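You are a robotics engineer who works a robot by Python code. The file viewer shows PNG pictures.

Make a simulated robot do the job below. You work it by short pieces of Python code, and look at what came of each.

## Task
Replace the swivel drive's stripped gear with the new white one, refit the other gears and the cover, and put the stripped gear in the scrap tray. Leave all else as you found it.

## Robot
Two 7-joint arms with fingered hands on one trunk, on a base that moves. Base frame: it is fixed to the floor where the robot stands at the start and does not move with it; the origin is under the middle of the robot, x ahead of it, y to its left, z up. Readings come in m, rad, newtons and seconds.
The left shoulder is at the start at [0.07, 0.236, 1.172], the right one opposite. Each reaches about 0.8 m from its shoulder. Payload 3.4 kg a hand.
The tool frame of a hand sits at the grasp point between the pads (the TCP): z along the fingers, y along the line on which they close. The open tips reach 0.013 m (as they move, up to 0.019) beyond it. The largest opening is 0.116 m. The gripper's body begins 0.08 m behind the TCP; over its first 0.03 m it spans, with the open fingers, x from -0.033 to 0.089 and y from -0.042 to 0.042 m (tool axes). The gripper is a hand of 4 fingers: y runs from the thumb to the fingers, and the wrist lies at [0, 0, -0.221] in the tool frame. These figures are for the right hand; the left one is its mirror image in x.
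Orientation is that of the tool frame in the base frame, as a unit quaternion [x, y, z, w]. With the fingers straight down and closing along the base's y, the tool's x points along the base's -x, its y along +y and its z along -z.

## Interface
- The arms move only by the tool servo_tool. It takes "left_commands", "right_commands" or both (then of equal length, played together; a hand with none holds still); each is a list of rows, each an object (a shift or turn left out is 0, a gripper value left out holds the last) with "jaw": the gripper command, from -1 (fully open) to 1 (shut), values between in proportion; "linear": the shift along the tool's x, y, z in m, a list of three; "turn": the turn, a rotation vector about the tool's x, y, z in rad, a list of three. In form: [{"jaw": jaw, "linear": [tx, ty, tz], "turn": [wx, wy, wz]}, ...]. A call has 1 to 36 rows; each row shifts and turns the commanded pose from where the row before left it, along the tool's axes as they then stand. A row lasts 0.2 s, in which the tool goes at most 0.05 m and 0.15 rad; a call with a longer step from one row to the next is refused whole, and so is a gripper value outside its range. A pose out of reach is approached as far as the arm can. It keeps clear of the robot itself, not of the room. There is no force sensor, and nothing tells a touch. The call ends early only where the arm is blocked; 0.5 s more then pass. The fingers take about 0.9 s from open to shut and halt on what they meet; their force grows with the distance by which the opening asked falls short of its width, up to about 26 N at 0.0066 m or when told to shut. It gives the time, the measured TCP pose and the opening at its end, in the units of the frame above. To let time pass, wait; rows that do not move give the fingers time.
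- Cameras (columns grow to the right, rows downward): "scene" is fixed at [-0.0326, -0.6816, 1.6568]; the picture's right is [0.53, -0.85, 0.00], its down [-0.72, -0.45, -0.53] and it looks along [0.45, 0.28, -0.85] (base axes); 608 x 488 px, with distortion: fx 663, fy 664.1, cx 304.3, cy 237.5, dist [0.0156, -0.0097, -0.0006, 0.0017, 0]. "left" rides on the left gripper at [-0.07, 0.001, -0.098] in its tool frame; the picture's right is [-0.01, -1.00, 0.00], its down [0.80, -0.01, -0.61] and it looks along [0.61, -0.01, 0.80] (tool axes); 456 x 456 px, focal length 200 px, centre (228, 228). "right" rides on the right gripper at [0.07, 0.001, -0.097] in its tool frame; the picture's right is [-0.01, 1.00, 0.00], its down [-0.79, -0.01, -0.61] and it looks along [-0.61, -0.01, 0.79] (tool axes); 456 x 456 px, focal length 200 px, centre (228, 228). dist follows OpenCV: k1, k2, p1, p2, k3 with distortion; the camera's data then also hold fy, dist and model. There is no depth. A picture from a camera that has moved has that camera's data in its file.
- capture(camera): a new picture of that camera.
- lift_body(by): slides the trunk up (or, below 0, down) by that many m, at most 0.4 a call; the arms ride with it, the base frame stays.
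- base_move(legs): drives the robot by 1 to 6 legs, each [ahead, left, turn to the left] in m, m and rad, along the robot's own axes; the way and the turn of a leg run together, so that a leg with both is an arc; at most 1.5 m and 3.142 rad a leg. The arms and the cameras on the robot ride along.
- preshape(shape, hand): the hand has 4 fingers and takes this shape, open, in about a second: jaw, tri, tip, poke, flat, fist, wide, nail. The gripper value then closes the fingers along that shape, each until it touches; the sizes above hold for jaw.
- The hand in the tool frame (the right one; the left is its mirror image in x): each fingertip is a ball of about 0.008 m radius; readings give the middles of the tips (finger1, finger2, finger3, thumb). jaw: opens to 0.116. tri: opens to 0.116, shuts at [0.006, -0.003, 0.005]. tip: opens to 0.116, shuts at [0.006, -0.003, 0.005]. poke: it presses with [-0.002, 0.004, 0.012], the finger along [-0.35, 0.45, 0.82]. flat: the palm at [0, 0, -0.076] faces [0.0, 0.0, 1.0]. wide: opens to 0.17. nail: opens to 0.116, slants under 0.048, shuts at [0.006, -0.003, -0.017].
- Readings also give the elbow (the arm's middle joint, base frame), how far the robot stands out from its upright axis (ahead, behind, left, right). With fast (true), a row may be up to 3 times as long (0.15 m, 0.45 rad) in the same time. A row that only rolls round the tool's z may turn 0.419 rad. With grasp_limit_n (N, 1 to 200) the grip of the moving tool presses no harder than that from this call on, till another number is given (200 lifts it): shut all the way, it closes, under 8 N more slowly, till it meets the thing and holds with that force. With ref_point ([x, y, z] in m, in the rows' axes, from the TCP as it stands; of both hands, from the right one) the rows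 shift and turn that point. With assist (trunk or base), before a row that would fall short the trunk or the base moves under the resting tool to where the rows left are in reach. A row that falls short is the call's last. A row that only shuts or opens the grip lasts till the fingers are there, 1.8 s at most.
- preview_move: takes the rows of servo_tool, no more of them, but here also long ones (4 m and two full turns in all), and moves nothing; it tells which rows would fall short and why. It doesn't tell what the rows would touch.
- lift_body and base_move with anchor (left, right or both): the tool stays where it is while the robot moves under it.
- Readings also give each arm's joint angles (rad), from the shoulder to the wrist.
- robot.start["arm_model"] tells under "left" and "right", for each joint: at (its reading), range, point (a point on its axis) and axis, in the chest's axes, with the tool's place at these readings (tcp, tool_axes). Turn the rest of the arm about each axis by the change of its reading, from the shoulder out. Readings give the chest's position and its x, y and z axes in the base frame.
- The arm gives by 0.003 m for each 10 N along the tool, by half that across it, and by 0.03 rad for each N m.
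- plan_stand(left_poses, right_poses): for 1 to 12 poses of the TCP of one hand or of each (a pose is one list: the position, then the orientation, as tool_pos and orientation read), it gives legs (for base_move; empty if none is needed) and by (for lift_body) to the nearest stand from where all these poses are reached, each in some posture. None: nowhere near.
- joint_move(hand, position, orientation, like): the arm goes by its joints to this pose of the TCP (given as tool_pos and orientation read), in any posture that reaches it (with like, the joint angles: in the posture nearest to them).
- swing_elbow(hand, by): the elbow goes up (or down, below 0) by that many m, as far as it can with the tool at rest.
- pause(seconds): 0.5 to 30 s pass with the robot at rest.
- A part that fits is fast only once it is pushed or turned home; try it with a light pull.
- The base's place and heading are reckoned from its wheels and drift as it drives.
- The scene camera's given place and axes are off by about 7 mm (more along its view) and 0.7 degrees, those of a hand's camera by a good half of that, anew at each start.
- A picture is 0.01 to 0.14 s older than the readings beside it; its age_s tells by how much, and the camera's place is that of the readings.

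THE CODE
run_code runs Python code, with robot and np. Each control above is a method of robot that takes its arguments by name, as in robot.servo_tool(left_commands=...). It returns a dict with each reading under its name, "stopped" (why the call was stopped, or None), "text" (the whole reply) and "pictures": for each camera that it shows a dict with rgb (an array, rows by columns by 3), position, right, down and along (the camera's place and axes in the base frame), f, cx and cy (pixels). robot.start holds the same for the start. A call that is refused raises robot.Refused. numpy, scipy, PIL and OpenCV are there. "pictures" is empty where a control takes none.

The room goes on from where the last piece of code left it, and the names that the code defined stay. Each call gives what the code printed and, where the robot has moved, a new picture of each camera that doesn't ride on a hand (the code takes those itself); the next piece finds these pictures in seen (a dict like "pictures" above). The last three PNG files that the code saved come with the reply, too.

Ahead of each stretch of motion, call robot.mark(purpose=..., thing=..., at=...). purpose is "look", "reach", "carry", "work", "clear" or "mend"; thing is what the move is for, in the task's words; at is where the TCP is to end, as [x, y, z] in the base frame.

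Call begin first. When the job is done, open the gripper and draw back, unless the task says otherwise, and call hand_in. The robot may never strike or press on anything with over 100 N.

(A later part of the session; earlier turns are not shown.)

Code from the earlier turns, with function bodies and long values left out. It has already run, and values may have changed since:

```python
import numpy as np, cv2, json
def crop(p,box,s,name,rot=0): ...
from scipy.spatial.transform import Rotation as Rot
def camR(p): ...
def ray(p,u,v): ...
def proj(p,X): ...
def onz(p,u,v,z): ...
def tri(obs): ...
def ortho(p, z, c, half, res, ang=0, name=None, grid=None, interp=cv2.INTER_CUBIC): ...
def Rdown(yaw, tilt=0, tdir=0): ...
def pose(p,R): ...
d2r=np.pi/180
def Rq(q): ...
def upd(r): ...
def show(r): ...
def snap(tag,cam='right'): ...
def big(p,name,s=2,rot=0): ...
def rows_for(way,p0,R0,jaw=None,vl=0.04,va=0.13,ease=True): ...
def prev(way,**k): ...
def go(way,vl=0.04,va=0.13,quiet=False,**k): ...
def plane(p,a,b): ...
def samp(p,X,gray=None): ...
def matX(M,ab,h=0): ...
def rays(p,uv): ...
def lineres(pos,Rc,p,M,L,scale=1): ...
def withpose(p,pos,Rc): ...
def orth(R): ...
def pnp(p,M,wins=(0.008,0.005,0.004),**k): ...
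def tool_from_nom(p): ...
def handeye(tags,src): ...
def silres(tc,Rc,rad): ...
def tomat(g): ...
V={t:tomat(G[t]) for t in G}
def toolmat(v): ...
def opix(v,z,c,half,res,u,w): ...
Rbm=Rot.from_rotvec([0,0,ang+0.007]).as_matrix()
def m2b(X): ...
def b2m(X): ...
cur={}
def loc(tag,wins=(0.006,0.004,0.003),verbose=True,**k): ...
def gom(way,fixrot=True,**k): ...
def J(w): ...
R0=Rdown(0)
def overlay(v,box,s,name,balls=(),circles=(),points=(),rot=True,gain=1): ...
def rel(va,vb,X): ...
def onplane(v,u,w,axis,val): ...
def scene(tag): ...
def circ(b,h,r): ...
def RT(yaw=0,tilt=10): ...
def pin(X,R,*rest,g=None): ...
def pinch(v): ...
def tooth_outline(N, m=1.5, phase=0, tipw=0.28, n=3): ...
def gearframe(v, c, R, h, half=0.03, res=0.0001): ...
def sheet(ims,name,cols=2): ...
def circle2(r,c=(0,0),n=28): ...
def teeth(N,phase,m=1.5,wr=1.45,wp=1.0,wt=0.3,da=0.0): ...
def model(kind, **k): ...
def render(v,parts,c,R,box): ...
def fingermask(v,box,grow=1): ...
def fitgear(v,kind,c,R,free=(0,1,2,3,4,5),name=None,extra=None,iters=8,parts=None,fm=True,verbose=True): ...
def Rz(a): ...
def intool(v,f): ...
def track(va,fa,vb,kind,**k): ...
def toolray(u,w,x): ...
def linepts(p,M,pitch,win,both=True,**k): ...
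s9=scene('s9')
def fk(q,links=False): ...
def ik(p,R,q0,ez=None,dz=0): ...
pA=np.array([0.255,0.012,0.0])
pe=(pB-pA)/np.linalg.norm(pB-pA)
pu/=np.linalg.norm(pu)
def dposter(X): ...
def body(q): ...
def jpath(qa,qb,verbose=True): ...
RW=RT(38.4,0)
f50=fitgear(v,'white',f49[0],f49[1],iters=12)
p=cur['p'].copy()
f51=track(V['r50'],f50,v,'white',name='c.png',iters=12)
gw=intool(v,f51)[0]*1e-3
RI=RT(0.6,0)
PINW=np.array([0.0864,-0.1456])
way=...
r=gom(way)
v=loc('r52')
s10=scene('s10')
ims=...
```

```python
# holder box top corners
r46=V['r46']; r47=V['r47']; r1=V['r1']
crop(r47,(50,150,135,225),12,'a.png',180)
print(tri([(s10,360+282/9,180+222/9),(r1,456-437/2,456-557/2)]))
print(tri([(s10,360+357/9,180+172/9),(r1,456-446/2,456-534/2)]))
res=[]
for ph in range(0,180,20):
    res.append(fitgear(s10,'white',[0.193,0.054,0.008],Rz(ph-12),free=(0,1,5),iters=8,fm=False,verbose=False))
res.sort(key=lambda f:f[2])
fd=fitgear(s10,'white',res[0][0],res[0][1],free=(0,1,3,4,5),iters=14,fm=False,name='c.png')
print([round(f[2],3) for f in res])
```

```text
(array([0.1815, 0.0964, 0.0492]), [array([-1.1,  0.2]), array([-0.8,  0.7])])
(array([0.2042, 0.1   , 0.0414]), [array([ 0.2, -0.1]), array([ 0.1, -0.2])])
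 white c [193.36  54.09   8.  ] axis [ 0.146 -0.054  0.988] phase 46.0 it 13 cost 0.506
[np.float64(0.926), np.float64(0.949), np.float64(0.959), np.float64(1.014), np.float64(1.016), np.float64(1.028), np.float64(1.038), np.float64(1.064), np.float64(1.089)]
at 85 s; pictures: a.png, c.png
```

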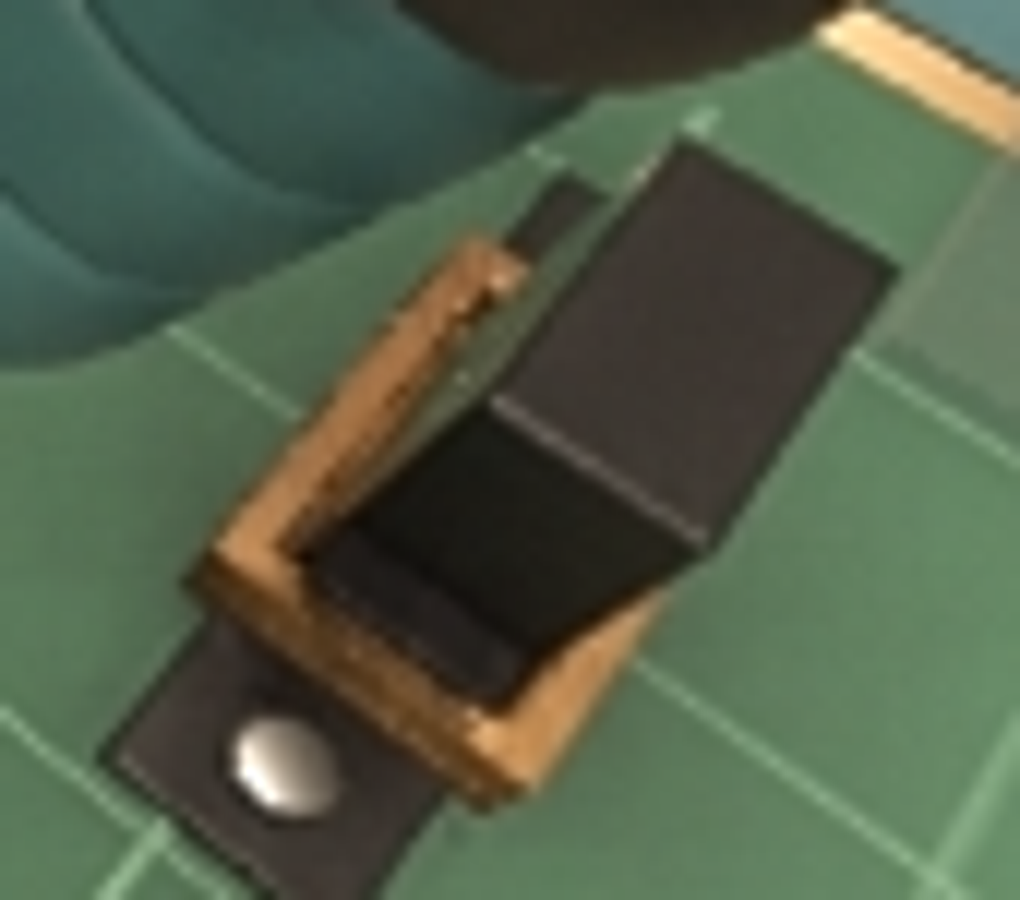

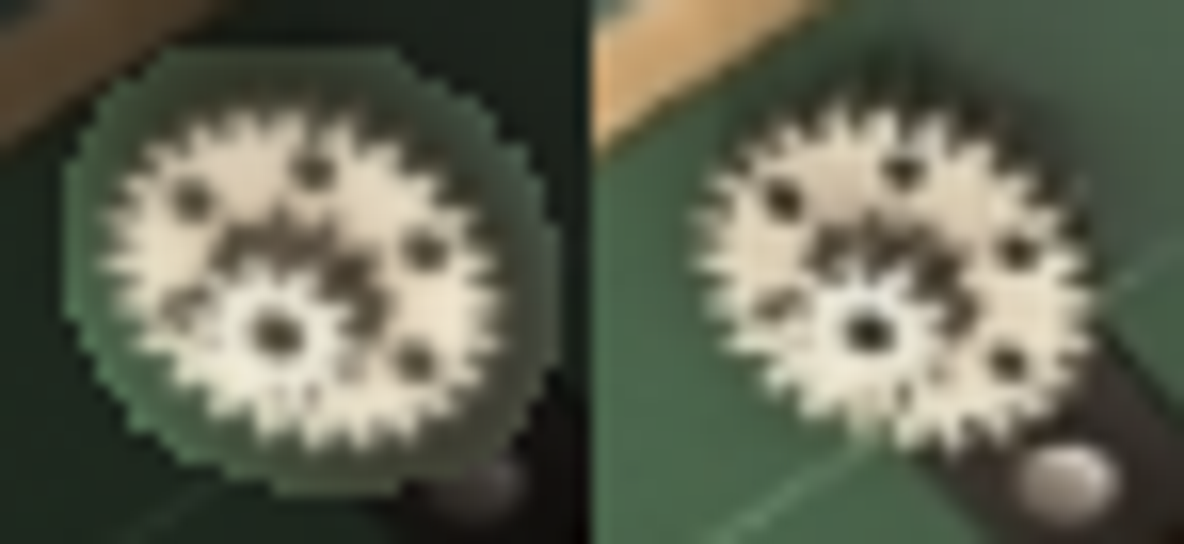

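```python
def Raxis(axis,yaw):
    z=-np.array(axis)/np.linalg.norm(axis); y=np.array([np.cos(yaw*d2r),np.sin(yaw*d2r),0]); y-=z*(y@z); y/=np.linalg.norm(y); return np.stack([np.cross(y,z),y,z],1)
RD=Raxis(fd[1][:,2],1.0); gw=np.array([0.0185,0,0.0108])
robot.mark(purpose='mend',thing='new white gear',at=[float(x) for x in m2b(pin(fd[0],RD,g=gw)[0])])
way=[pin([0.10,-0.143,0.078],R0,J(0.027),g=gw),pin([0.15,-0.09,0.078],R0,g=gw),pin([0.194,0.04,0.06],RD,g=gw),pin(fd[0]+0.022*fd[1][:,2],RD,None,2,g=gw)]
prev([(m2b(w[0]),Rbm@w[1],*w[2:]) for w in way+[pin(fd[0],RD,g=gw)]])
r=gom(way); print([l for l in r['text'].split('\n') if 'reach' in l])
v=loc('r53'); big(v,'a.png',2,180)
fs=[fitgear(v,'white',fd[0],fd[1]@Rz(60*k),iters=10) for k in range(3)]
f53=min(fs,key=lambda f:f[2]); f53=fitgear(v,'white',f53[0],f53[1],name='c.png',iters=10); print(intool(v,f53))
```

```text
10 every row is in reach
right fingertips at the last pose, as now bent (base frame): [[0.517, -0.542, 0.817], [0.503, -0.577, 0.815], [0.479, -0.568, 0.817], [0.492, -0.532, 0.82]]
t 87.1 stopped None p [0.5009, -0.5544, 0.8445] yaw -21.17 z [-0.1161  0.1065 -0.9875] w 0.0264 
  q [0.756, 1.703, -1.112, 1.894, 1.684, -1.299, 0.55] elbow [0.2402, -0.6091, 1.1742] chest [0.173, -0.1007, 1.1571] base [0.1713, -0.1015, 0.005]
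  err mm [ 0.5548  3.2362 -0.1272] rot [0.0033 0.0034 0.0001]
[]
r53 n 48 res 0.061 tool mm [197.21  35.99  41.17] z [-0.1485  0.0516 -0.9876] yaw 1.29 | vis-read [ 0.  -1.   0.6] vis-cmd [-0.7  2.2  0.4]
r53 white c [192.79  53.77   8.73] axis [ 0.141 -0.052  0.989] phase 46.0 it 9 cost 0.768
r53 white c [192.81  53.83   8.89] axis [ 0.139 -0.057  0.989] phase 105.4 it 9 cost 0.990
r53 white c [192.73  53.71   8.52] axis [ 0.136 -0.052  0.989] phase 165.8 it 9 cost 1.006
r53 white c [192.79  53.77   8.73] axis [ 0.141 -0.052  0.989] phase 46.0 it 7 cost 0.761
(array([16.05,  0.81, 33.62]), array([-0.001, -0.008, -1.   ]))
at 87 s; pictures: scene, a.png, c.png
```

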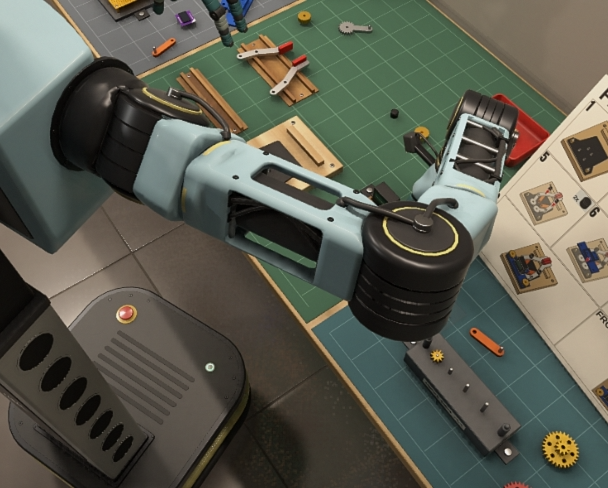

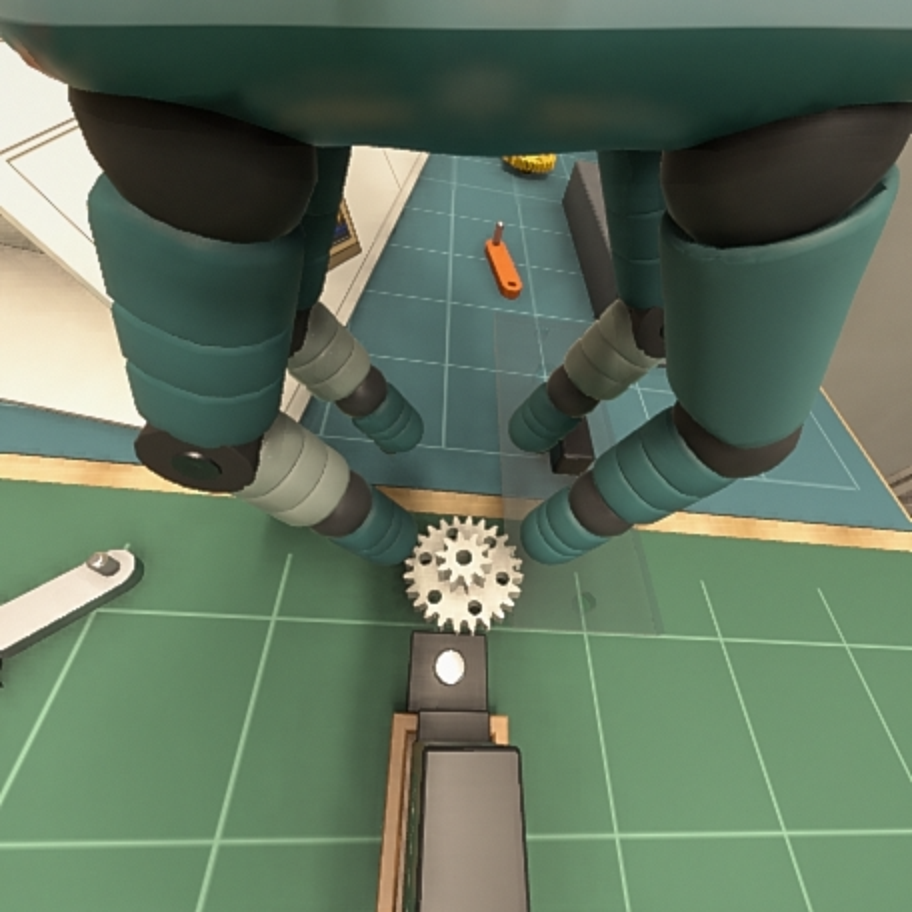

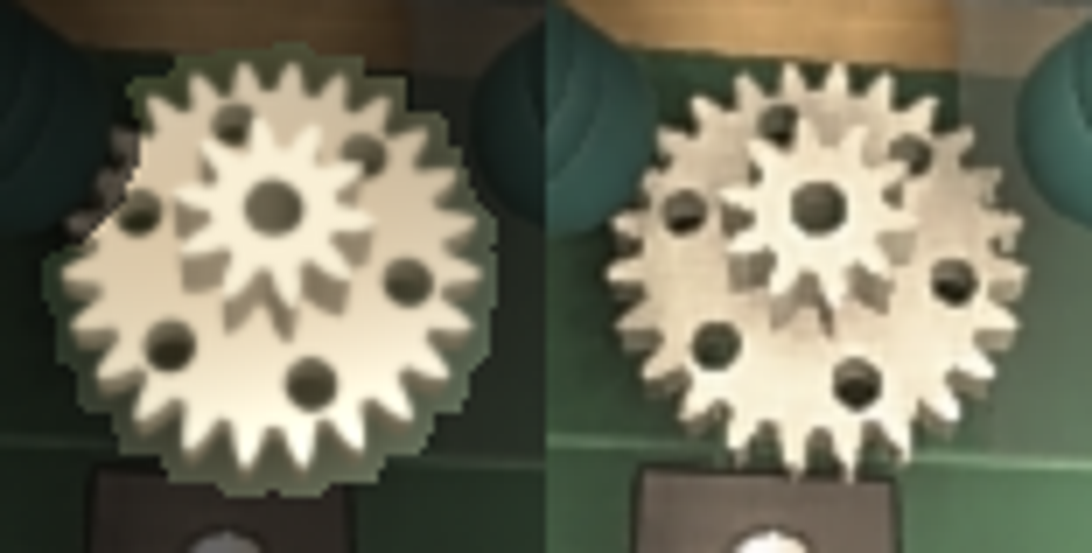

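```python
e1=onz(v,303.5,246,0); e2=onz(v,243.5,378.5,0); print('poster foot',e1,e2)
RD=Raxis(f53[1][:,2],1.0); gw=np.array([0.0184,0,0.0108])
T=pin(f53[0],RD,g=gw)[0]
kn=T+RD@np.array([-0.019,0.054,-0.032]); nrm=np.cross(pe,pu); nrm*=-np.sign(nrm[0]); print('knuckle',kn,'to poster plane',(kn-e1)@nrm,(kn-pA)@nrm)
if min((kn-e1)@nrm,(kn-pA)@nrm)>0.02:
    gom([pin(f53[0]+0.0008*f53[1][:,2],RD,None,3,g=gw)])
    v=loc('r54'); print(v['tips'])
    f54=fitgear(v,'white',f53[0],f53[1],iters=10); print(intool(v,f54))
    overlay(v,(150,100,290,250),7,'a.png',balls=[(v['mp']+v['mR']@t,0.0075) for t in v['tips']])
```

```text
poster foot [ 0.2578 -0.007   0.    ] [ 0.2249 -0.2936  0.    ]
knuckle [0.2529 0.0155 0.0414] to poster plane 0.027287744081924564 0.023090488638675254
t 88.1 stopped None p [0.4985, -0.5569, 0.8228] yaw -21.27 z [-0.1051  0.1047 -0.9889] w 0.0264 
  q [0.724, 1.691, -1.145, 1.881, 1.662, -1.229, 0.543] elbow [0.245, -0.6116, 1.1695] chest [0.173, -0.1008, 1.1571] base [0.1713, -0.1015, 0.005]
  err mm [0.8907 0.892  0.1692] rot [ 0.0031  0.     -0.0047]
r54 n 39 res 0.071 tool mm [195.34  33.5   19.93] z [-0.138  0.054 -0.989] yaw 1.31 | vis-read [-0.6 -0.3  1. ] vis-cmd [-0.1  0.9  1.2]
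[[ 0.0192  0.0202  0.0043]
 [-0.019   0.0207  0.0047]
 [-0.0191 -0.0216  0.0053]
 [ 0.0192 -0.022   0.0044]]
r54 white c [192.79  53.8    8.78] axis [ 0.147 -0.05   0.988] phase 46.0 it 9 cost 0.888
(array([19.67, -0.54, 12.47]), array([ 0.004,  0.009, -1.   ]))
at 88 s; pictures: scene, a.png
```

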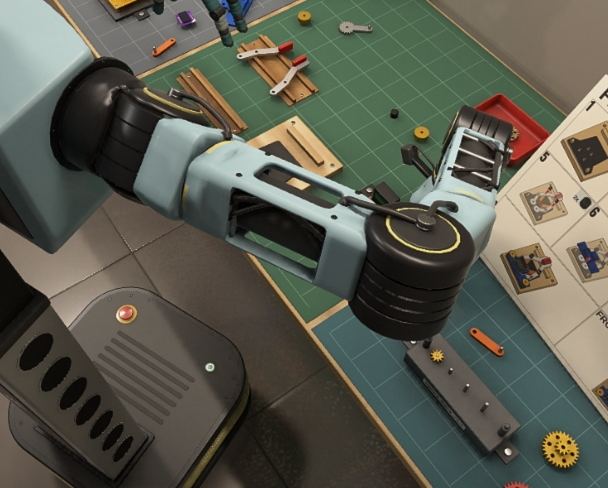

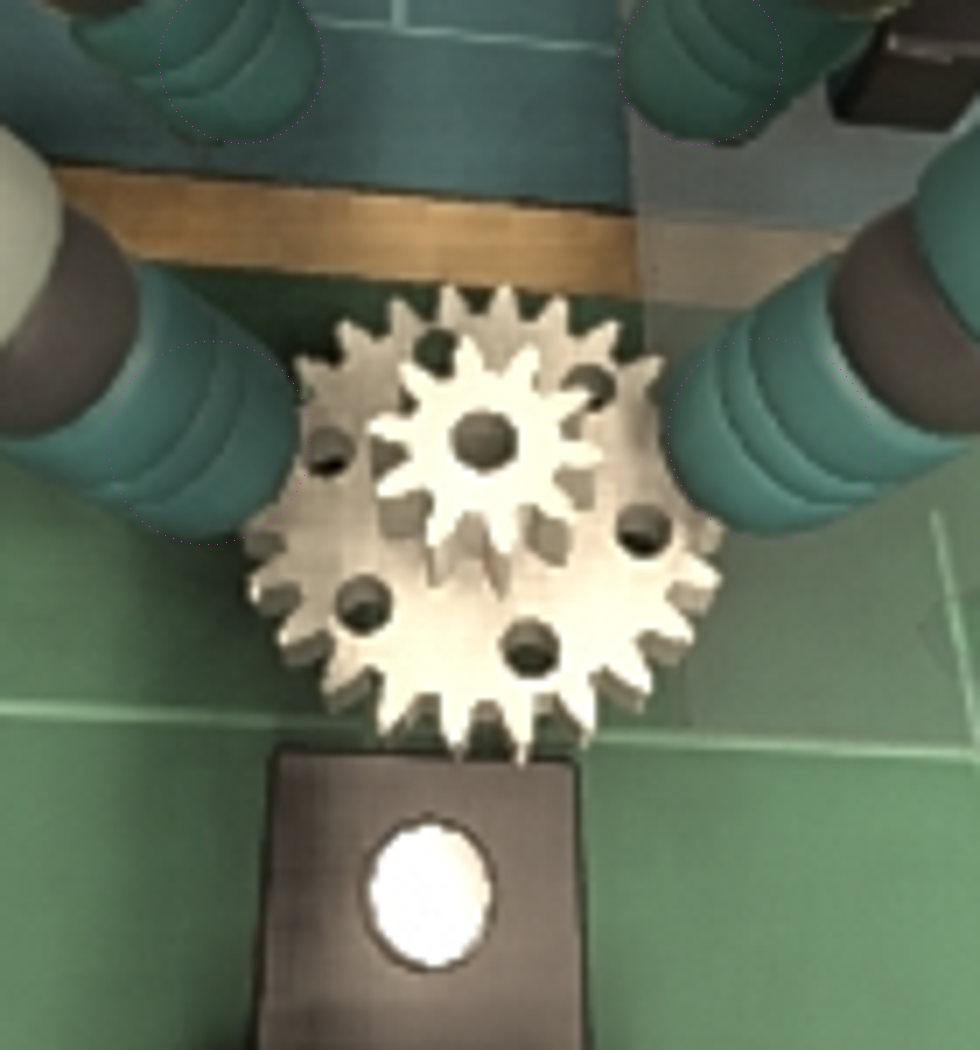

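```python
gw=np.array([0.0189,-0.0005,0.0105])
gom([pin(f54[0],RD,None,2,g=gw)])
v=loc('r55'); print(v['tips'])
f55=fitgear(v,'white',f54[0],f54[1],iters=10); print(intool(v,f55))
```

```text
t 88.8 stopped None p [0.4985, -0.5556, 0.822] yaw -20.77 z [-0.1131  0.1012 -0.9884] w 0.0264 
  q [0.723, 1.681, -1.143, 1.876, 1.653, -1.239, 0.543] elbow [0.2443, -0.61, 1.1667] chest [0.1729, -0.1008, 1.1571] base [0.1713, -0.1015, 0.005]
  err mm [0.7731 1.2766 1.2478] rot [0.0007 0.0041 0.0022]
r55 n 39 res 0.069 tool mm [195.09  34.36  17.97] z [-0.1431  0.0487 -0.9885] yaw 1.68 | vis-read [-0.4 -0.6 -0.1] vis-cmd [-0.1  0.8  1.1]
[[ 0.0192  0.0202  0.0043]
 [-0.019   0.0207  0.0047]
 [-0.0191 -0.0216  0.0053]
 [ 0.0186 -0.0209  0.005 ]]
r55 white c [192.69  53.94   9.01] axis [ 0.127 -0.035  0.991] phase 46.1 it 9 cost 0.883
(array([19.13, -0.53, 10.16]), array([ 0.015, -0.016, -1.   ]))
at 89 s; pictures: scene
```

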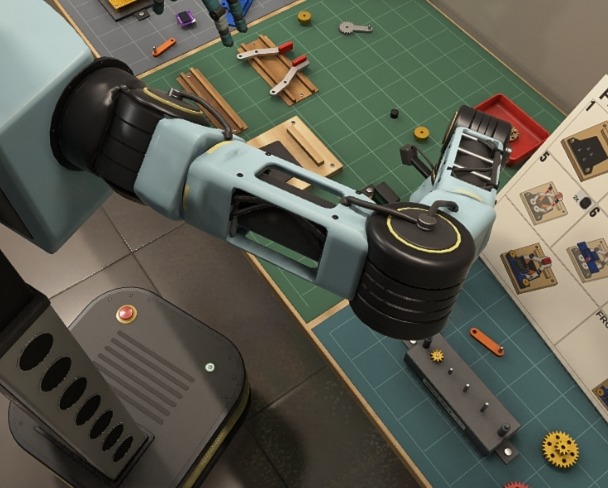

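```python
gom([(cur['p'],None,J(0.0145),1)],grasp_limit_n=4)
v=loc('r56'); print(v['tips'])
f56=fitgear(v,'white',f55[0],f55[1],iters=12); print(intool(v,f56))
overlay(v,(150,100,290,250),7,'a.png',balls=[(v['mp']+v['mR']@t,0.0075) for t in v['tips']])
```

```text
t 89.6 stopped None p [0.4984, -0.5556, 0.8225] yaw -20.76 z [-0.1154  0.1045 -0.9878] w 0.0187 
  q [0.723, 1.681, -1.141, 1.876, 1.655, -1.241, 0.541] elbow [0.2443, -0.61, 1.1667] chest [0.1727, -0.1006, 1.1571] base [0.1713, -0.1015, 0.005]
  err mm [0.6731 1.2766 1.7478] rot [0.004  0.0063 0.0021]
r56 n 41 res 0.058 tool mm [194.95  34.42  18.58] z [-0.1445  0.0475 -0.9884] yaw 1.76 | vis-read [-0.4 -0.5 -0. ] vis-cmd [-0.3  0.9  1.7]
[[ 0.0195  0.0178  0.005 ]
 [-0.0193  0.0141  0.0032]
 [-0.0189 -0.0139  0.0025]
 [ 0.0187 -0.0182  0.0049]]
r56 white c [193.36  53.74   8.57] axis [ 0.145 -0.049  0.988] phase 46.5 it 11 cost 0.961
(array([18.81,  0.45, 11.04]), array([-0.002,  0.001, -1.   ]))
at 90 s; pictures: scene, a.png
```

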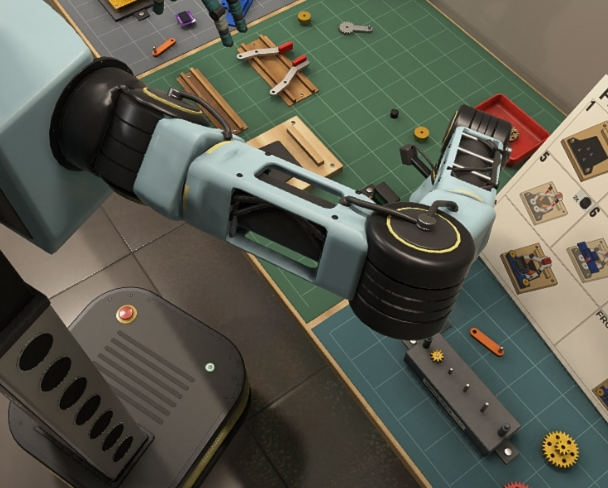

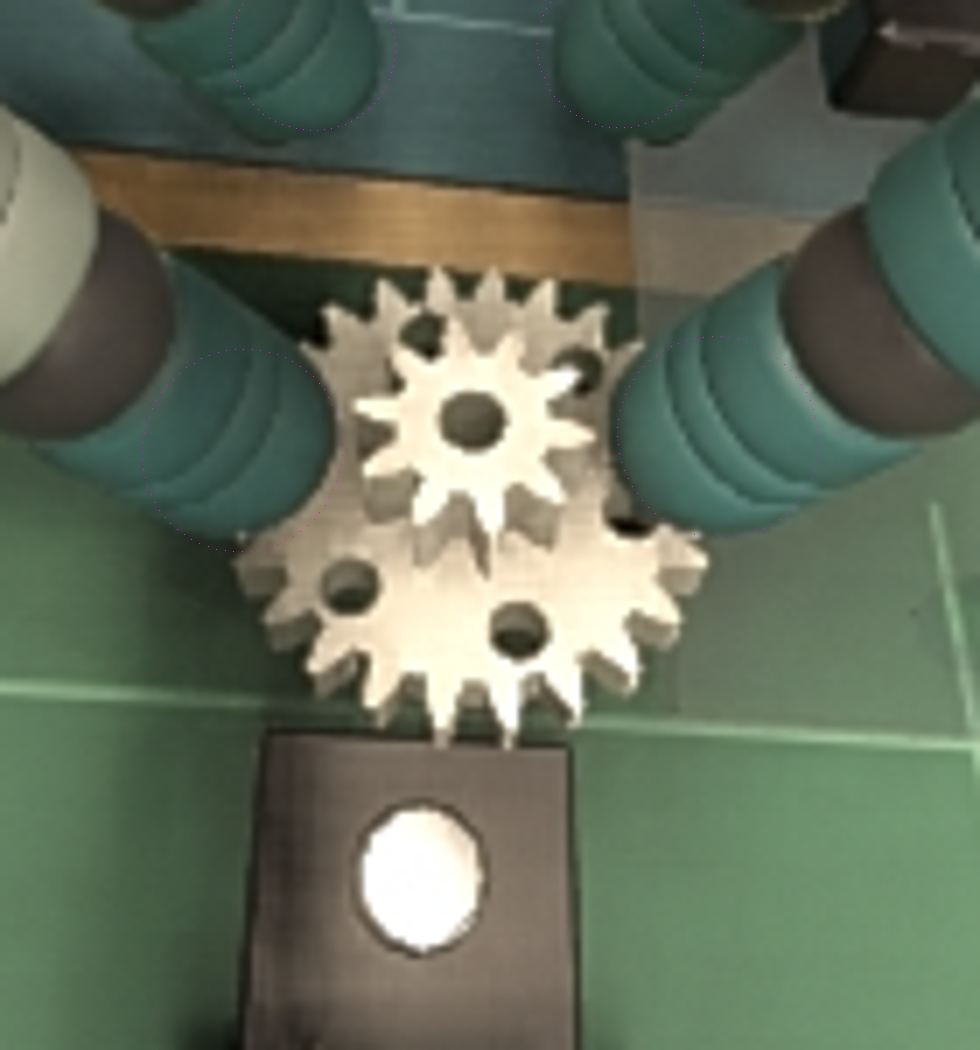

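```python
p=cur['p'].copy()
gom([(p+[0.001,0,0.010],None,None,3)])
v=loc('r57'); print(v['tips'])
f57=track(V['r56'],f56,v,'white',name='c.png',iters=12)
for i in range(2):
    v=loc('r57_%d'%i); print(robot.capture(camera='right')['text']); f=track(V['r57'],f57,v,'white',iters=8)
crop(v,(150,100,290,250),6,'a.png',180)
```

```text
t 90.6 stopped None p [0.499, -0.5558, 0.8317] yaw -20.71 z [-0.1122  0.0996 -0.9887] w 0.0186 
  q [0.733, 1.693, -1.127, 1.887, 1.663, -1.262, 0.543] elbow [0.2427, -0.6111, 1.1704] chest [0.1729, -0.1008, 1.1571] base [0.1713, -0.1015, 0.005]
  err mm [0.3499 1.4609 0.9478] rot [-0.0008  0.003   0.0033]
r57 n 41 res 0.053 tool mm [195.68  33.86  27.21] z [-0.1437  0.0456 -0.9886] yaw 1.73 | vis-read [-0.3 -1.1 -0.6] vis-cmd [-0.6  0.3  0.4]
[[ 0.0197  0.0189  0.005 ]
 [-0.0191  0.0129  0.0034]
 [-0.0195 -0.0103  0.0032]
 [ 0.0186 -0.0167  0.0046]]
r57 white c [194.48  53.22  17.32] axis [ 0.156 -0.049  0.987] phase 46.5 it 6 cost 0.869
  in tool (array([18.87,  0.8 , 10.84]), array([-0.003,  0.012, -1.   ]))
r57_0 n 41 res 0.049 tool mm [195.68  33.86  27.21] z [-0.1437  0.0456 -0.9886] yaw 1.73 | vis-read [-0.3 -1.1 -0.6] vis-cmd [-0.6  0.3  0.4]
taken
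r57_0 white c [194.48  53.22  17.32] axis [ 0.156 -0.049  0.987] phase 46.5 it 0 cost 0.817
  in tool (array([18.87,  0.8 , 10.84]), array([-0.004,  0.012, -1.   ]))
r57_1 n 41 res 0.053 tool mm [195.68  33.86  27.22] z [-0.1436  0.0456 -0.9886] yaw 1.73 | vis-read [-0.3 -1.1 -0.6] vis-cmd [-0.6  0.3  0.4]
taken
r57_1 white c [194.48  53.24  17.36] axis [ 0.156 -0.049  0.987] phase 46.5 it 1 cost 0.901
  in tool (array([18.89,  0.79, 10.8 ]), array([-0.004,  0.012, -1.   ]))
at 91 s; pictures: scene, c.png, a.png
```

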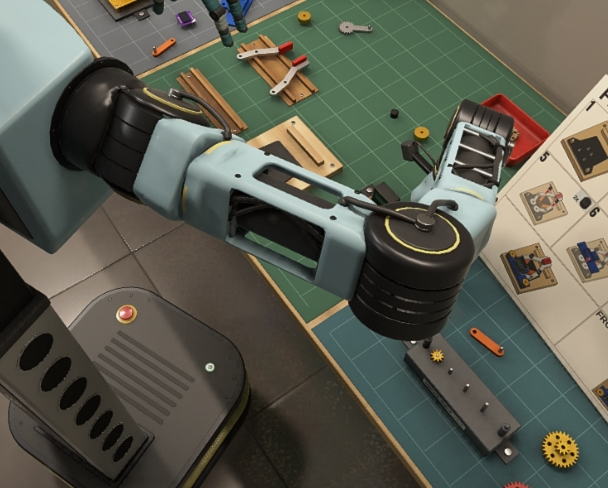

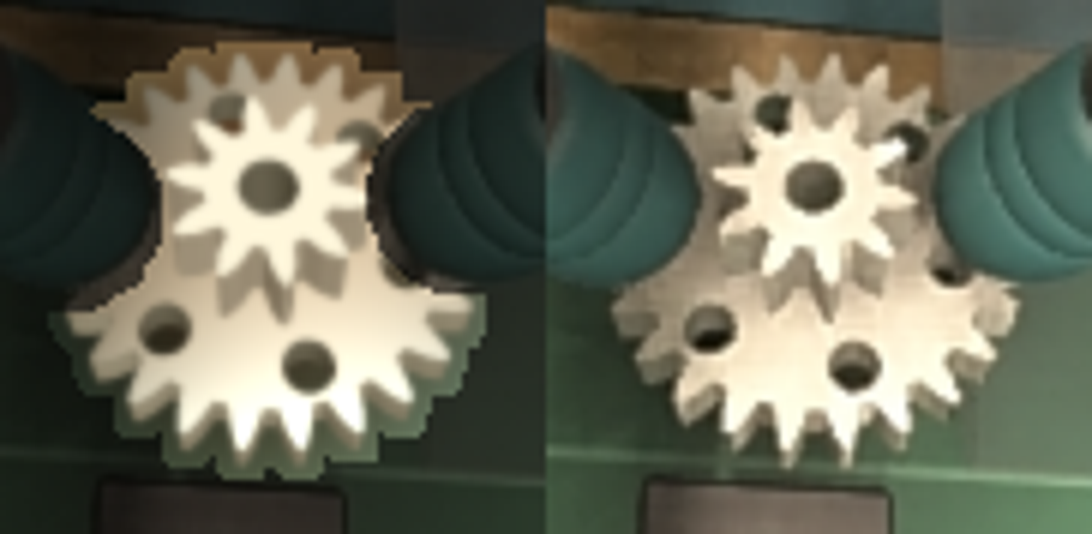

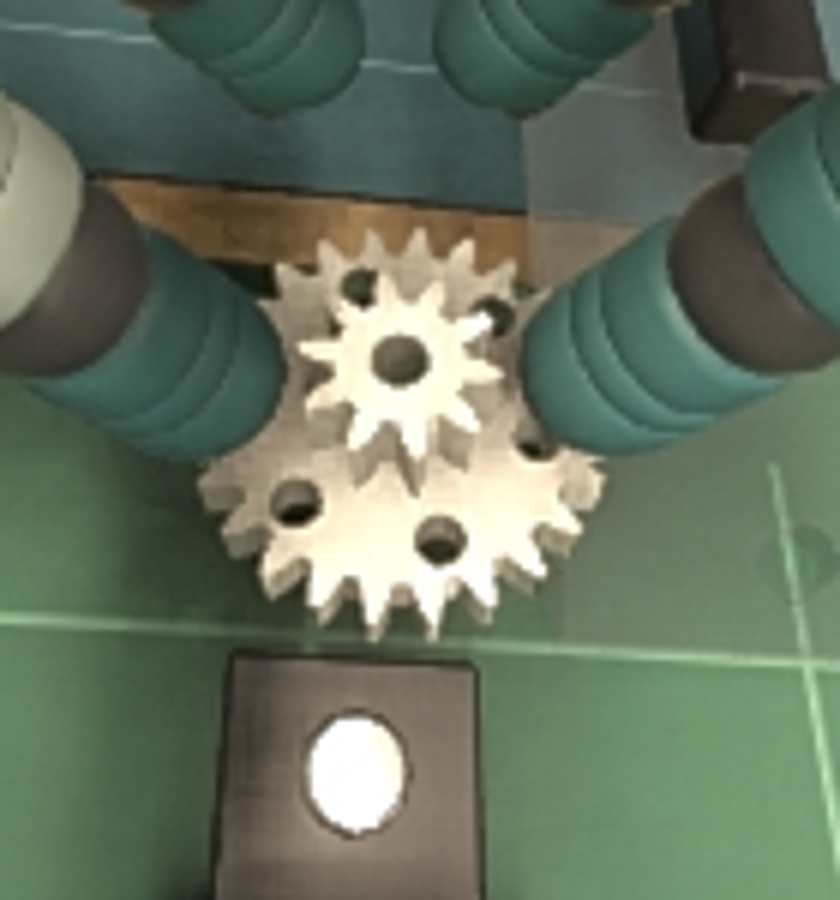

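```python
def pinion_phase(v,c,h,r=0.0078,N=10):
    th=np.linspace(0,2*np.pi,360,endpoint=False); X=np.c_[c[0]+r*np.cos(th),c[1]+r*np.sin(th),np.full(360,h)]
    g=samp(v,X,v['rgb'][...,0].astype('f4')-v['rgb'][...,2]); z=(g*np.exp(1j*N*th)).sum(); a=np.angle(z)/N/d2r
    return ((a-18+18)%36)-18
print('motor phase',[round(pinion_phase(V[t],(0.0864,-0.120),0.0378),1) for t in ['r24','r34','r41','r52']])
v52=V['r52']; print('pin top',tri([(v52,290-379/6,250-468/6),(s9,390+367/6,310+356/6)]),'base',onplane(v52,290-380/6,250-534/6,2,0.030))
def gear_to(f,v,X,phase,axis=(0,0,1)):
    """tool pose that puts the held gear's wheel-top centre at X, upright, with that phase"""
    Rg=v['mR'].T@f[1]; g=v['mR'].T@(f[0]-v['mp']); R=Rz(phase)@Rg.T
    return (np.array(X)-R@g,R)
robot.mark(purpose='carry',thing='new white gear',at=[float(x) for x in m2b(gear_to(f57,V['r57'],[*PINW,0.037],45)[0])])
W1=gear_to(f57,V['r57'],[0.168,-0.065,0.040],45)
Rm=Rot.from_matrix(np.stack([cur['R'],W1[1]])).mean().as_matrix()
r=gom([pin([0.19,0.03,0.034],Rm,None,2,g=gw),(*W1,None,4)])
v=loc('r58'); print(v['tips'])
f58=track(V['r57'],f57,v,'white',name='c.png',iters=12)
```

```text
motor phase [np.float64(-1.3), np.float64(-0.6), np.float64(-0.3), np.float64(-0.0)]
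pin top (array([ 0.0864, -0.1457,  0.0432]), [array([-0.4, -0.4]), array([ 0.3, -0. ])]) base [ 0.0864 -0.1436  0.03  ]
t 92.4 stopped None p [0.4276, -0.6562, 0.8531] yaw -22.43 z [ 0.015  -0.0044 -0.9999] w 0.0186 
  q [0.785, 2.061, -1.342, 1.934, 1.751, -0.988, 0.255] elbow [0.1727, -0.5923, 1.2346] chest [0.1726, -0.101, 1.1573] base [0.1713, -0.1015, 0.005]
  err mm [ 0.5031 -1.238  -1.3265] rot [-0.0002  0.0009 -0.0009]
r58 n 67 res 0.102 tool mm [168.69 -85.28  50.11] z [ 0.0131  0.0011 -0.9999] yaw 0.01 | vis-read [ 0.  -0.2  0.9] vis-cmd [ 1.  -1.1 -0.4]
[[ 0.0197  0.0189  0.005 ]
 [-0.0191  0.0129  0.0034]
 [-0.0195 -0.0103  0.0032]
 [ 0.0186 -0.0167  0.0046]]
r58 white c [169.77 -66.43  39.09] axis [-0.001 -0.006  1.   ] phase 44.6 it 11 cost 1.076
  in tool (array([18.83,  0.94, 11.05]), array([-0.004,  0.012, -1.   ]))
at 92 s; pictures: scene, c.png
```

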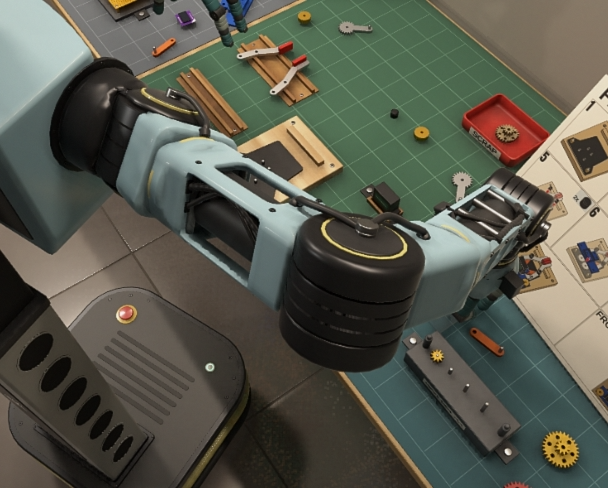

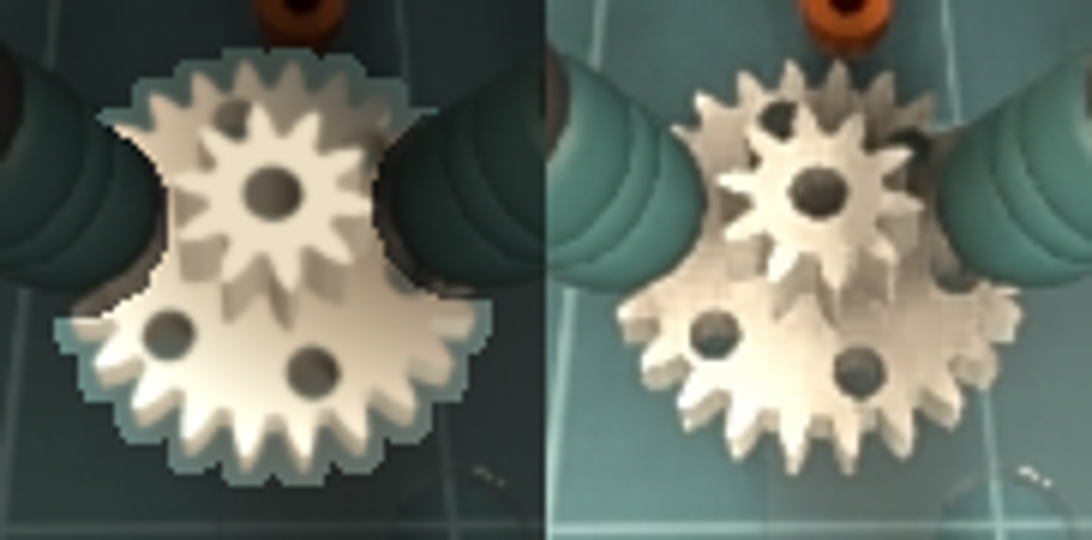

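```python
PINW=np.array([0.0864,-0.1456])
T=lambda X,n=None:(*gear_to(f58,V['r58'],X,45),None,n)
r=gom([T([0.15,-0.13,0.062],3),T([*PINW,0.066],3),T([*PINW,0.0555],3)])
v=loc('r59'); print(v['tips'])
f59=track(V['r58'],f58,v,'white',name='c.png',iters=12)
print('hub bottom off pin',((f59[0]-0.007*f59[1][:,2])[:2]-PINW)*1e3)
crop(v,(150,60,290,250),6,'a.png',180)
```

```text
t 94.6 stopped None p [0.319, -0.6962, 0.8692] yaw -21.86 z [ 0.0045 -0.0066 -1.    ] w 0.0186 
  q [0.859, 2.339, -1.564, 1.953, 1.88, -0.916, -0.106] elbow [0.1129, -0.5515, 1.2682] chest [0.1733, -0.1011, 1.1563] base [0.1713, -0.1015, 0.005]
  err mm [-0.8682 -0.1774 -1.7382] rot [0.0021 0.0082 0.0018]
r59 n 44 res 0.089 tool mm [  84.54 -163.61   66.4 ] z [ 0.0073 -0.0065 -1.    ] yaw 0.66 | vis-read [0.8 0.2 1.1] vis-cmd [ 0.  -0.3 -0.6]
[[ 0.0197  0.0189  0.005 ]
 [-0.0191  0.0129  0.0034]
 [-0.0195 -0.0103  0.0032]
 [ 0.0186 -0.0167  0.0046]]
r59 white c [  85.37 -144.83   55.34] axis [ 0.001 -0.     1.   ] phase 45.3 it 11 cost 0.784
  in tool (array([18.84,  0.97, 10.94]), array([-0.007,  0.008, -1.   ]))
hub bottom off pin [-1.0399  0.7694]
at 95 s; pictures: scene, c.png, a.png
```

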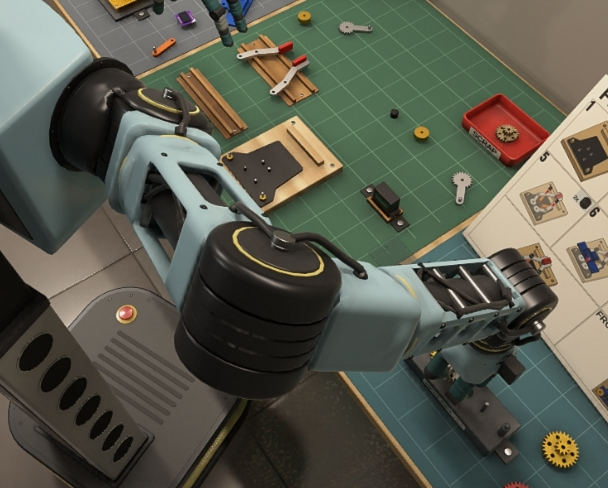

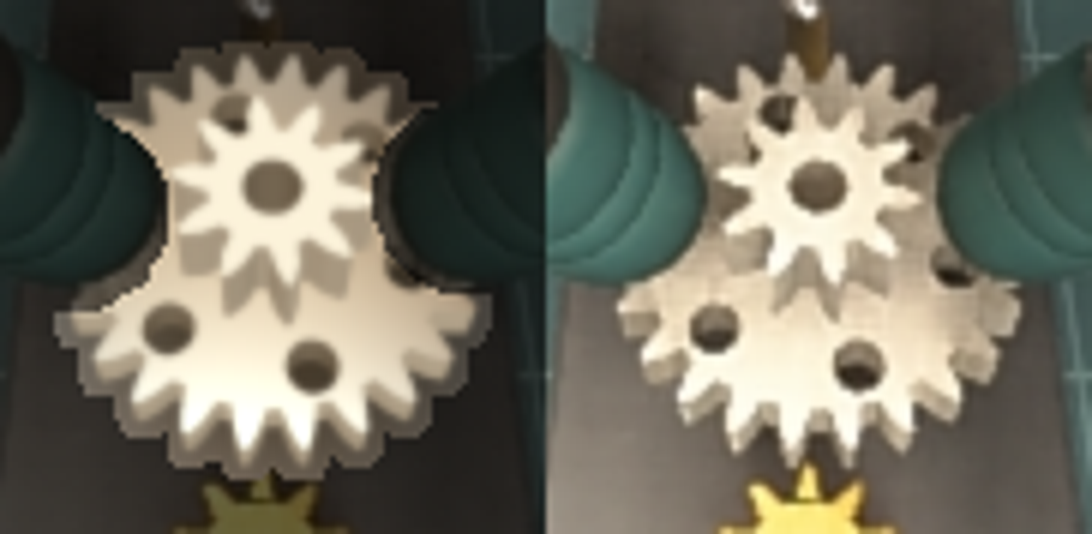

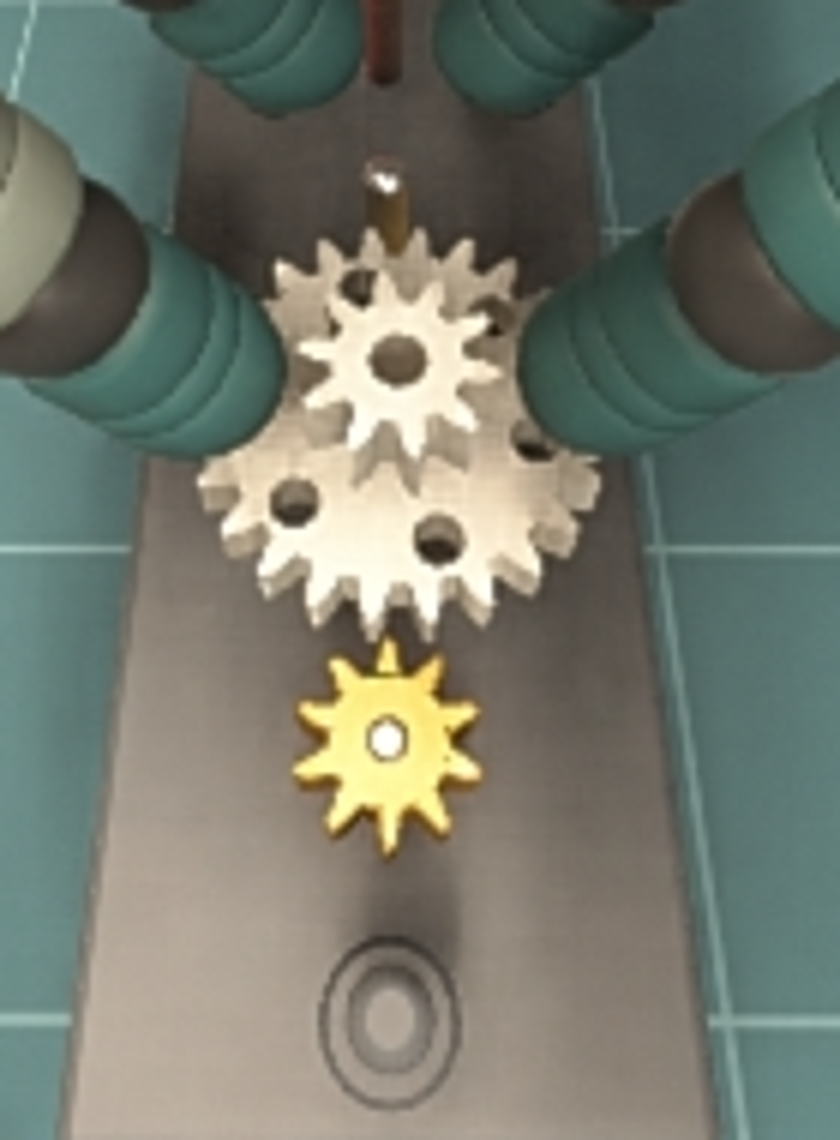

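```python
def shift(d,n=2,jaw=None,**k): return gom([(cur['p']+np.array(d),None,jaw,n)],**k)
def off(f,P,hb): return (f[0]-hb*f[1][:,2])[:2]-P
o=off(f59,PINW,0.007)
shift([-o[0],-o[1],-0.0033],2)
v=loc('r60'); f60=track(V['r59'],f59,v,'white',iters=12); print('off',off(f60,PINW,0.007)*1e3)
```

```text
t 95.4 stopped None p [0.3195, -0.6966, 0.8668] yaw -21.86 z [ 0.0045 -0.0066 -1.    ] w 0.0186 
  q [0.859, 2.328, -1.567, 1.946, 1.878, -0.911, -0.105] elbow [0.1131, -0.555, 1.2662] chest [0.1735, -0.1012, 1.1563] base [0.1713, -0.1015, 0.005]
  err mm [-1.0326  0.5325 -0.8382] rot [0.0021 0.0082 0.0018]
r60 n 59 res 0.048 tool mm [  86.49 -164.11   63.77] z [ 0.0046 -0.0061 -1.    ] yaw 0.64 | vis-read [ 2.1 -0.1  0.9] vis-cmd [ 0.9 -0.1  0. ]
r60 white c [  87.29 -145.37   52.65] axis [0.004 0.    1.   ] phase 45.2 it 11 cost 0.769
  in tool (array([18.8 ,  0.96, 11.  ]), array([-0.006,  0.009, -1.   ]))
off [0.8618 0.2344]
at 95 s; pictures: scene
```

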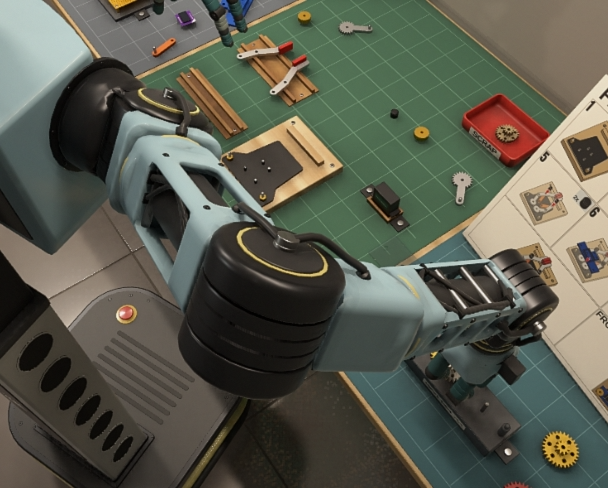

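```python
LM=[np.array(x) for x in ([0.0864,-0.120,0.0378],[0.0864,-0.1745,0.0507],[0.0864,-0.0985,0.060],[0.0864,-0.1745+0.002,0.030],[0.0864,-0.2066+0.002,0.030])]
ims=[overlay(V[t],(190,55,250,255),6,'a.png',points=LM,circles=[(np.array([0.0864,-0.0985,0.056]),0.0045),(np.array([0.0864,-0.120,0.0378]),0.009)]) for t in ['r52','r59','r60']]
sheet(ims,'a.png',3)
```

```text
at 95 s; pictures: a.png
```

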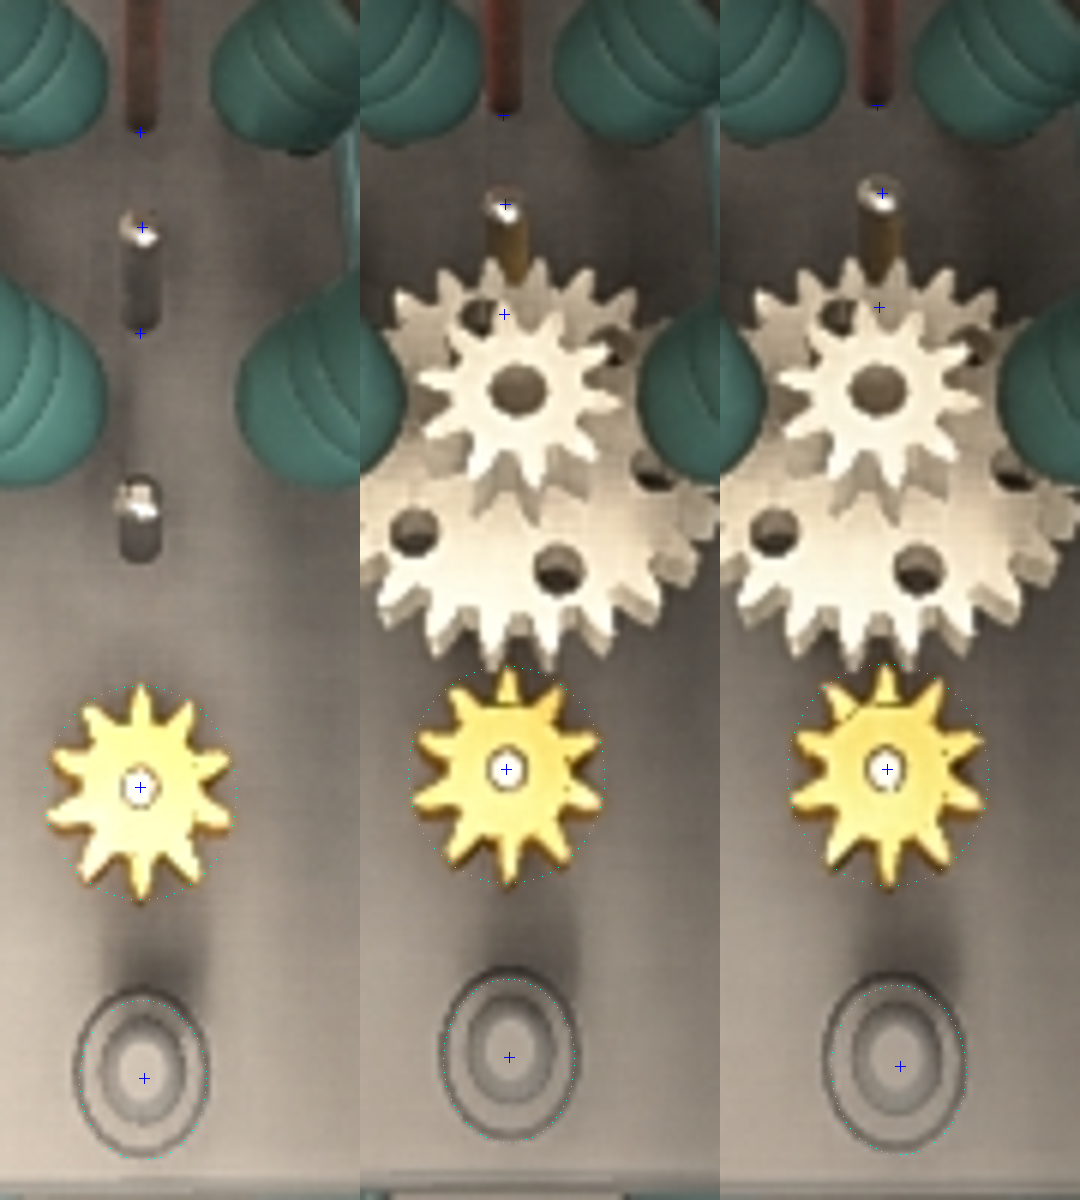

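```python
p=cur['p'].copy()
gom([(p+[-0.0006,-0.0002,-0.0006],None,None,1),(p+[-0.0006,-0.0002,-0.0065],None,None,3)])
v=loc('r61'); f61=track(V['r60'],f60,v,'white',iters=12); print('off',off(f61,PINW,0.007)*1e3, v['tips'])
crop(v,(150,60,290,250),6,'a.png',180)
```

```text
t 96.6 stopped None p [0.3196, -0.6991, 0.8604] yaw -21.76 z [ 0.0034 -0.005  -1.    ] w 0.0186 
  q [0.857, 2.313, -1.587, 1.937, 1.871, -0.892, -0.103] elbow [0.1146, -0.5541, 1.2621] chest [0.1735, -0.1011, 1.1563] base [0.1713, -0.1015, 0.005]
  err mm [-0.3018 -2.0134 -0.7382] rot [0.0038 0.0093 0.0035]
r61 n 47 res 0.045 tool mm [  85.49 -164.84   56.19] z [ 0.0059 -0.0049 -1.    ] yaw 0.65 | vis-read [ 0.1  1.4 -0.3] vis-cmd [ 0.5 -0.6 -1. ]
r61 white c [  86.3  -146.05   45.2 ] axis [0.004 0.002 1.   ] phase 45.2 it 6 cost 0.846
  in tool (array([18.83,  0.96, 10.91]), array([-0.003,  0.01 , -1.   ]))
off [-0.1265 -0.4626] [[ 0.0197  0.0189  0.005 ]
 [-0.0191  0.0129  0.0034]
 [-0.0195 -0.0103  0.0032]
 [ 0.0186 -0.0167  0.0046]]
at 97 s; pictures: scene, a.png
```

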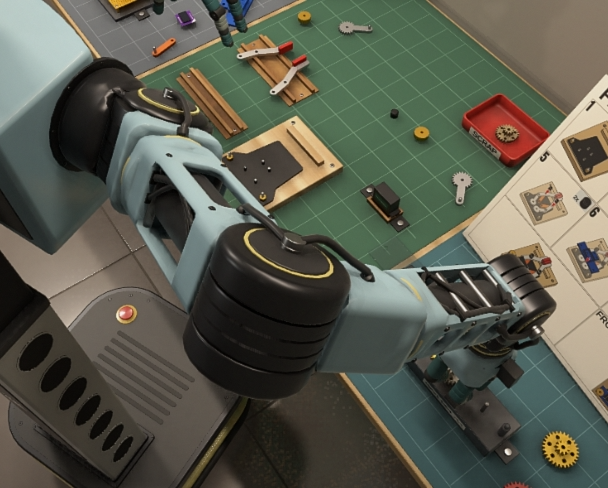

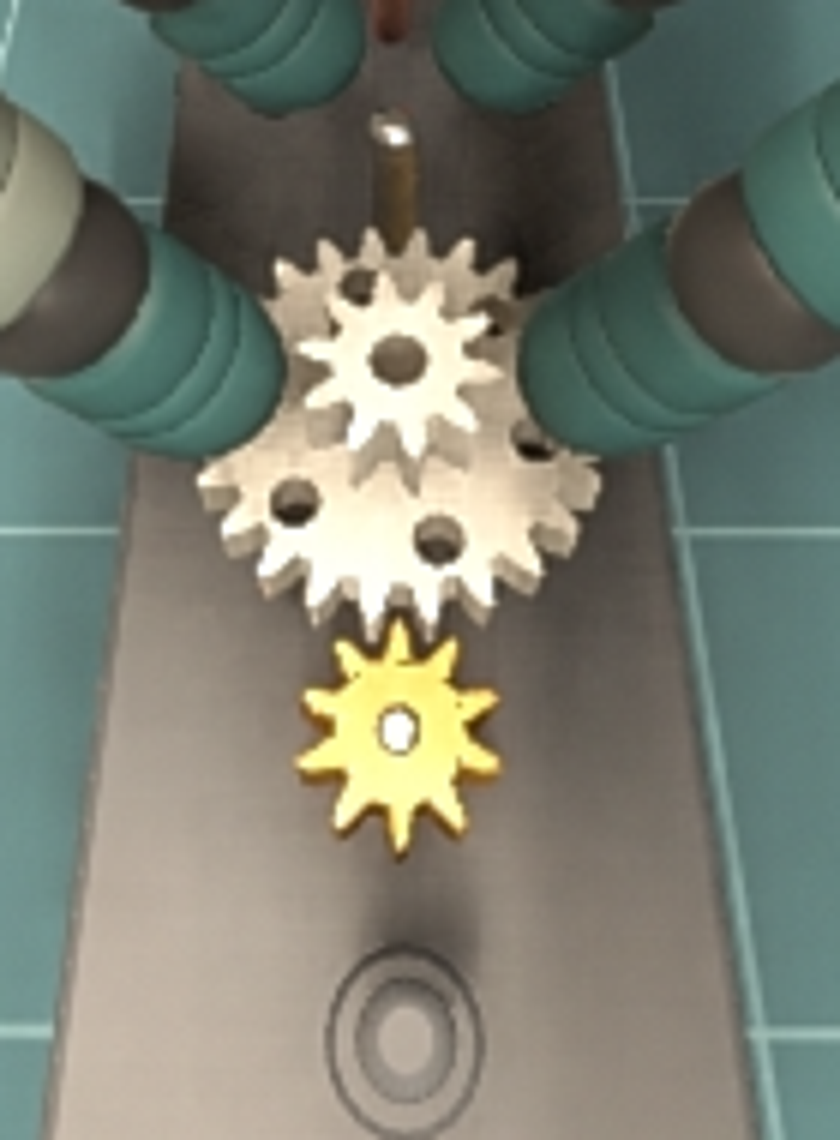

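```python
robot.mark(purpose='carry',thing='new white gear',at=[float(x) for x in m2b(cur['p']+[0,0,-0.008])])
shift([0.0001,0.0003,-0.0088],4)
v=loc('r62'); f62=track(V['r61'],f61,v,'white',iters=12); print('off',off(f62,PINW,0.007)*1e3, v['tips'])
crop(v,(150,60,290,250),6,'a.png',180)
```

```text
t 97.7 stopped None p [0.3209, -0.6979, 0.8524] yaw -21.92 z [ 0.0073 -0.0072 -0.9999] w 0.0183 
  q [0.855, 2.297, -1.604, 1.932, 1.861, -0.871, -0.098] elbow [0.1183, -0.5589, 1.2596] chest [0.1734, -0.101, 1.1563] base [0.1713, -0.1015, 0.005]
  err mm [ 0.7906 -1.0519  0.0618] rot [0.0016 0.0054 0.0007]
r62 n 43 res 0.058 tool mm [  85.42 -164.82   49.02] z [ 0.0071 -0.0065 -1.    ] yaw 0.64 | vis-read [-0.8 -0.2  0.5] vis-cmd [ 0.4 -0.9  0.6]
r62 white c [  86.52 -146.11   37.92] axis [0.01  0.014 1.   ] phase 45.2 it 11 cost 0.928
  in tool (array([18.77,  1.23, 10.98]), array([ 0.008,  0.017, -1.   ]))
off [ 0.0491 -0.6126] [[ 0.0197  0.0189  0.005 ]
 [-0.0191  0.0129  0.0034]
 [-0.0195 -0.0103  0.0032]
 [ 0.0186 -0.0167  0.0046]]
at 98 s; pictures: scene, a.png
```

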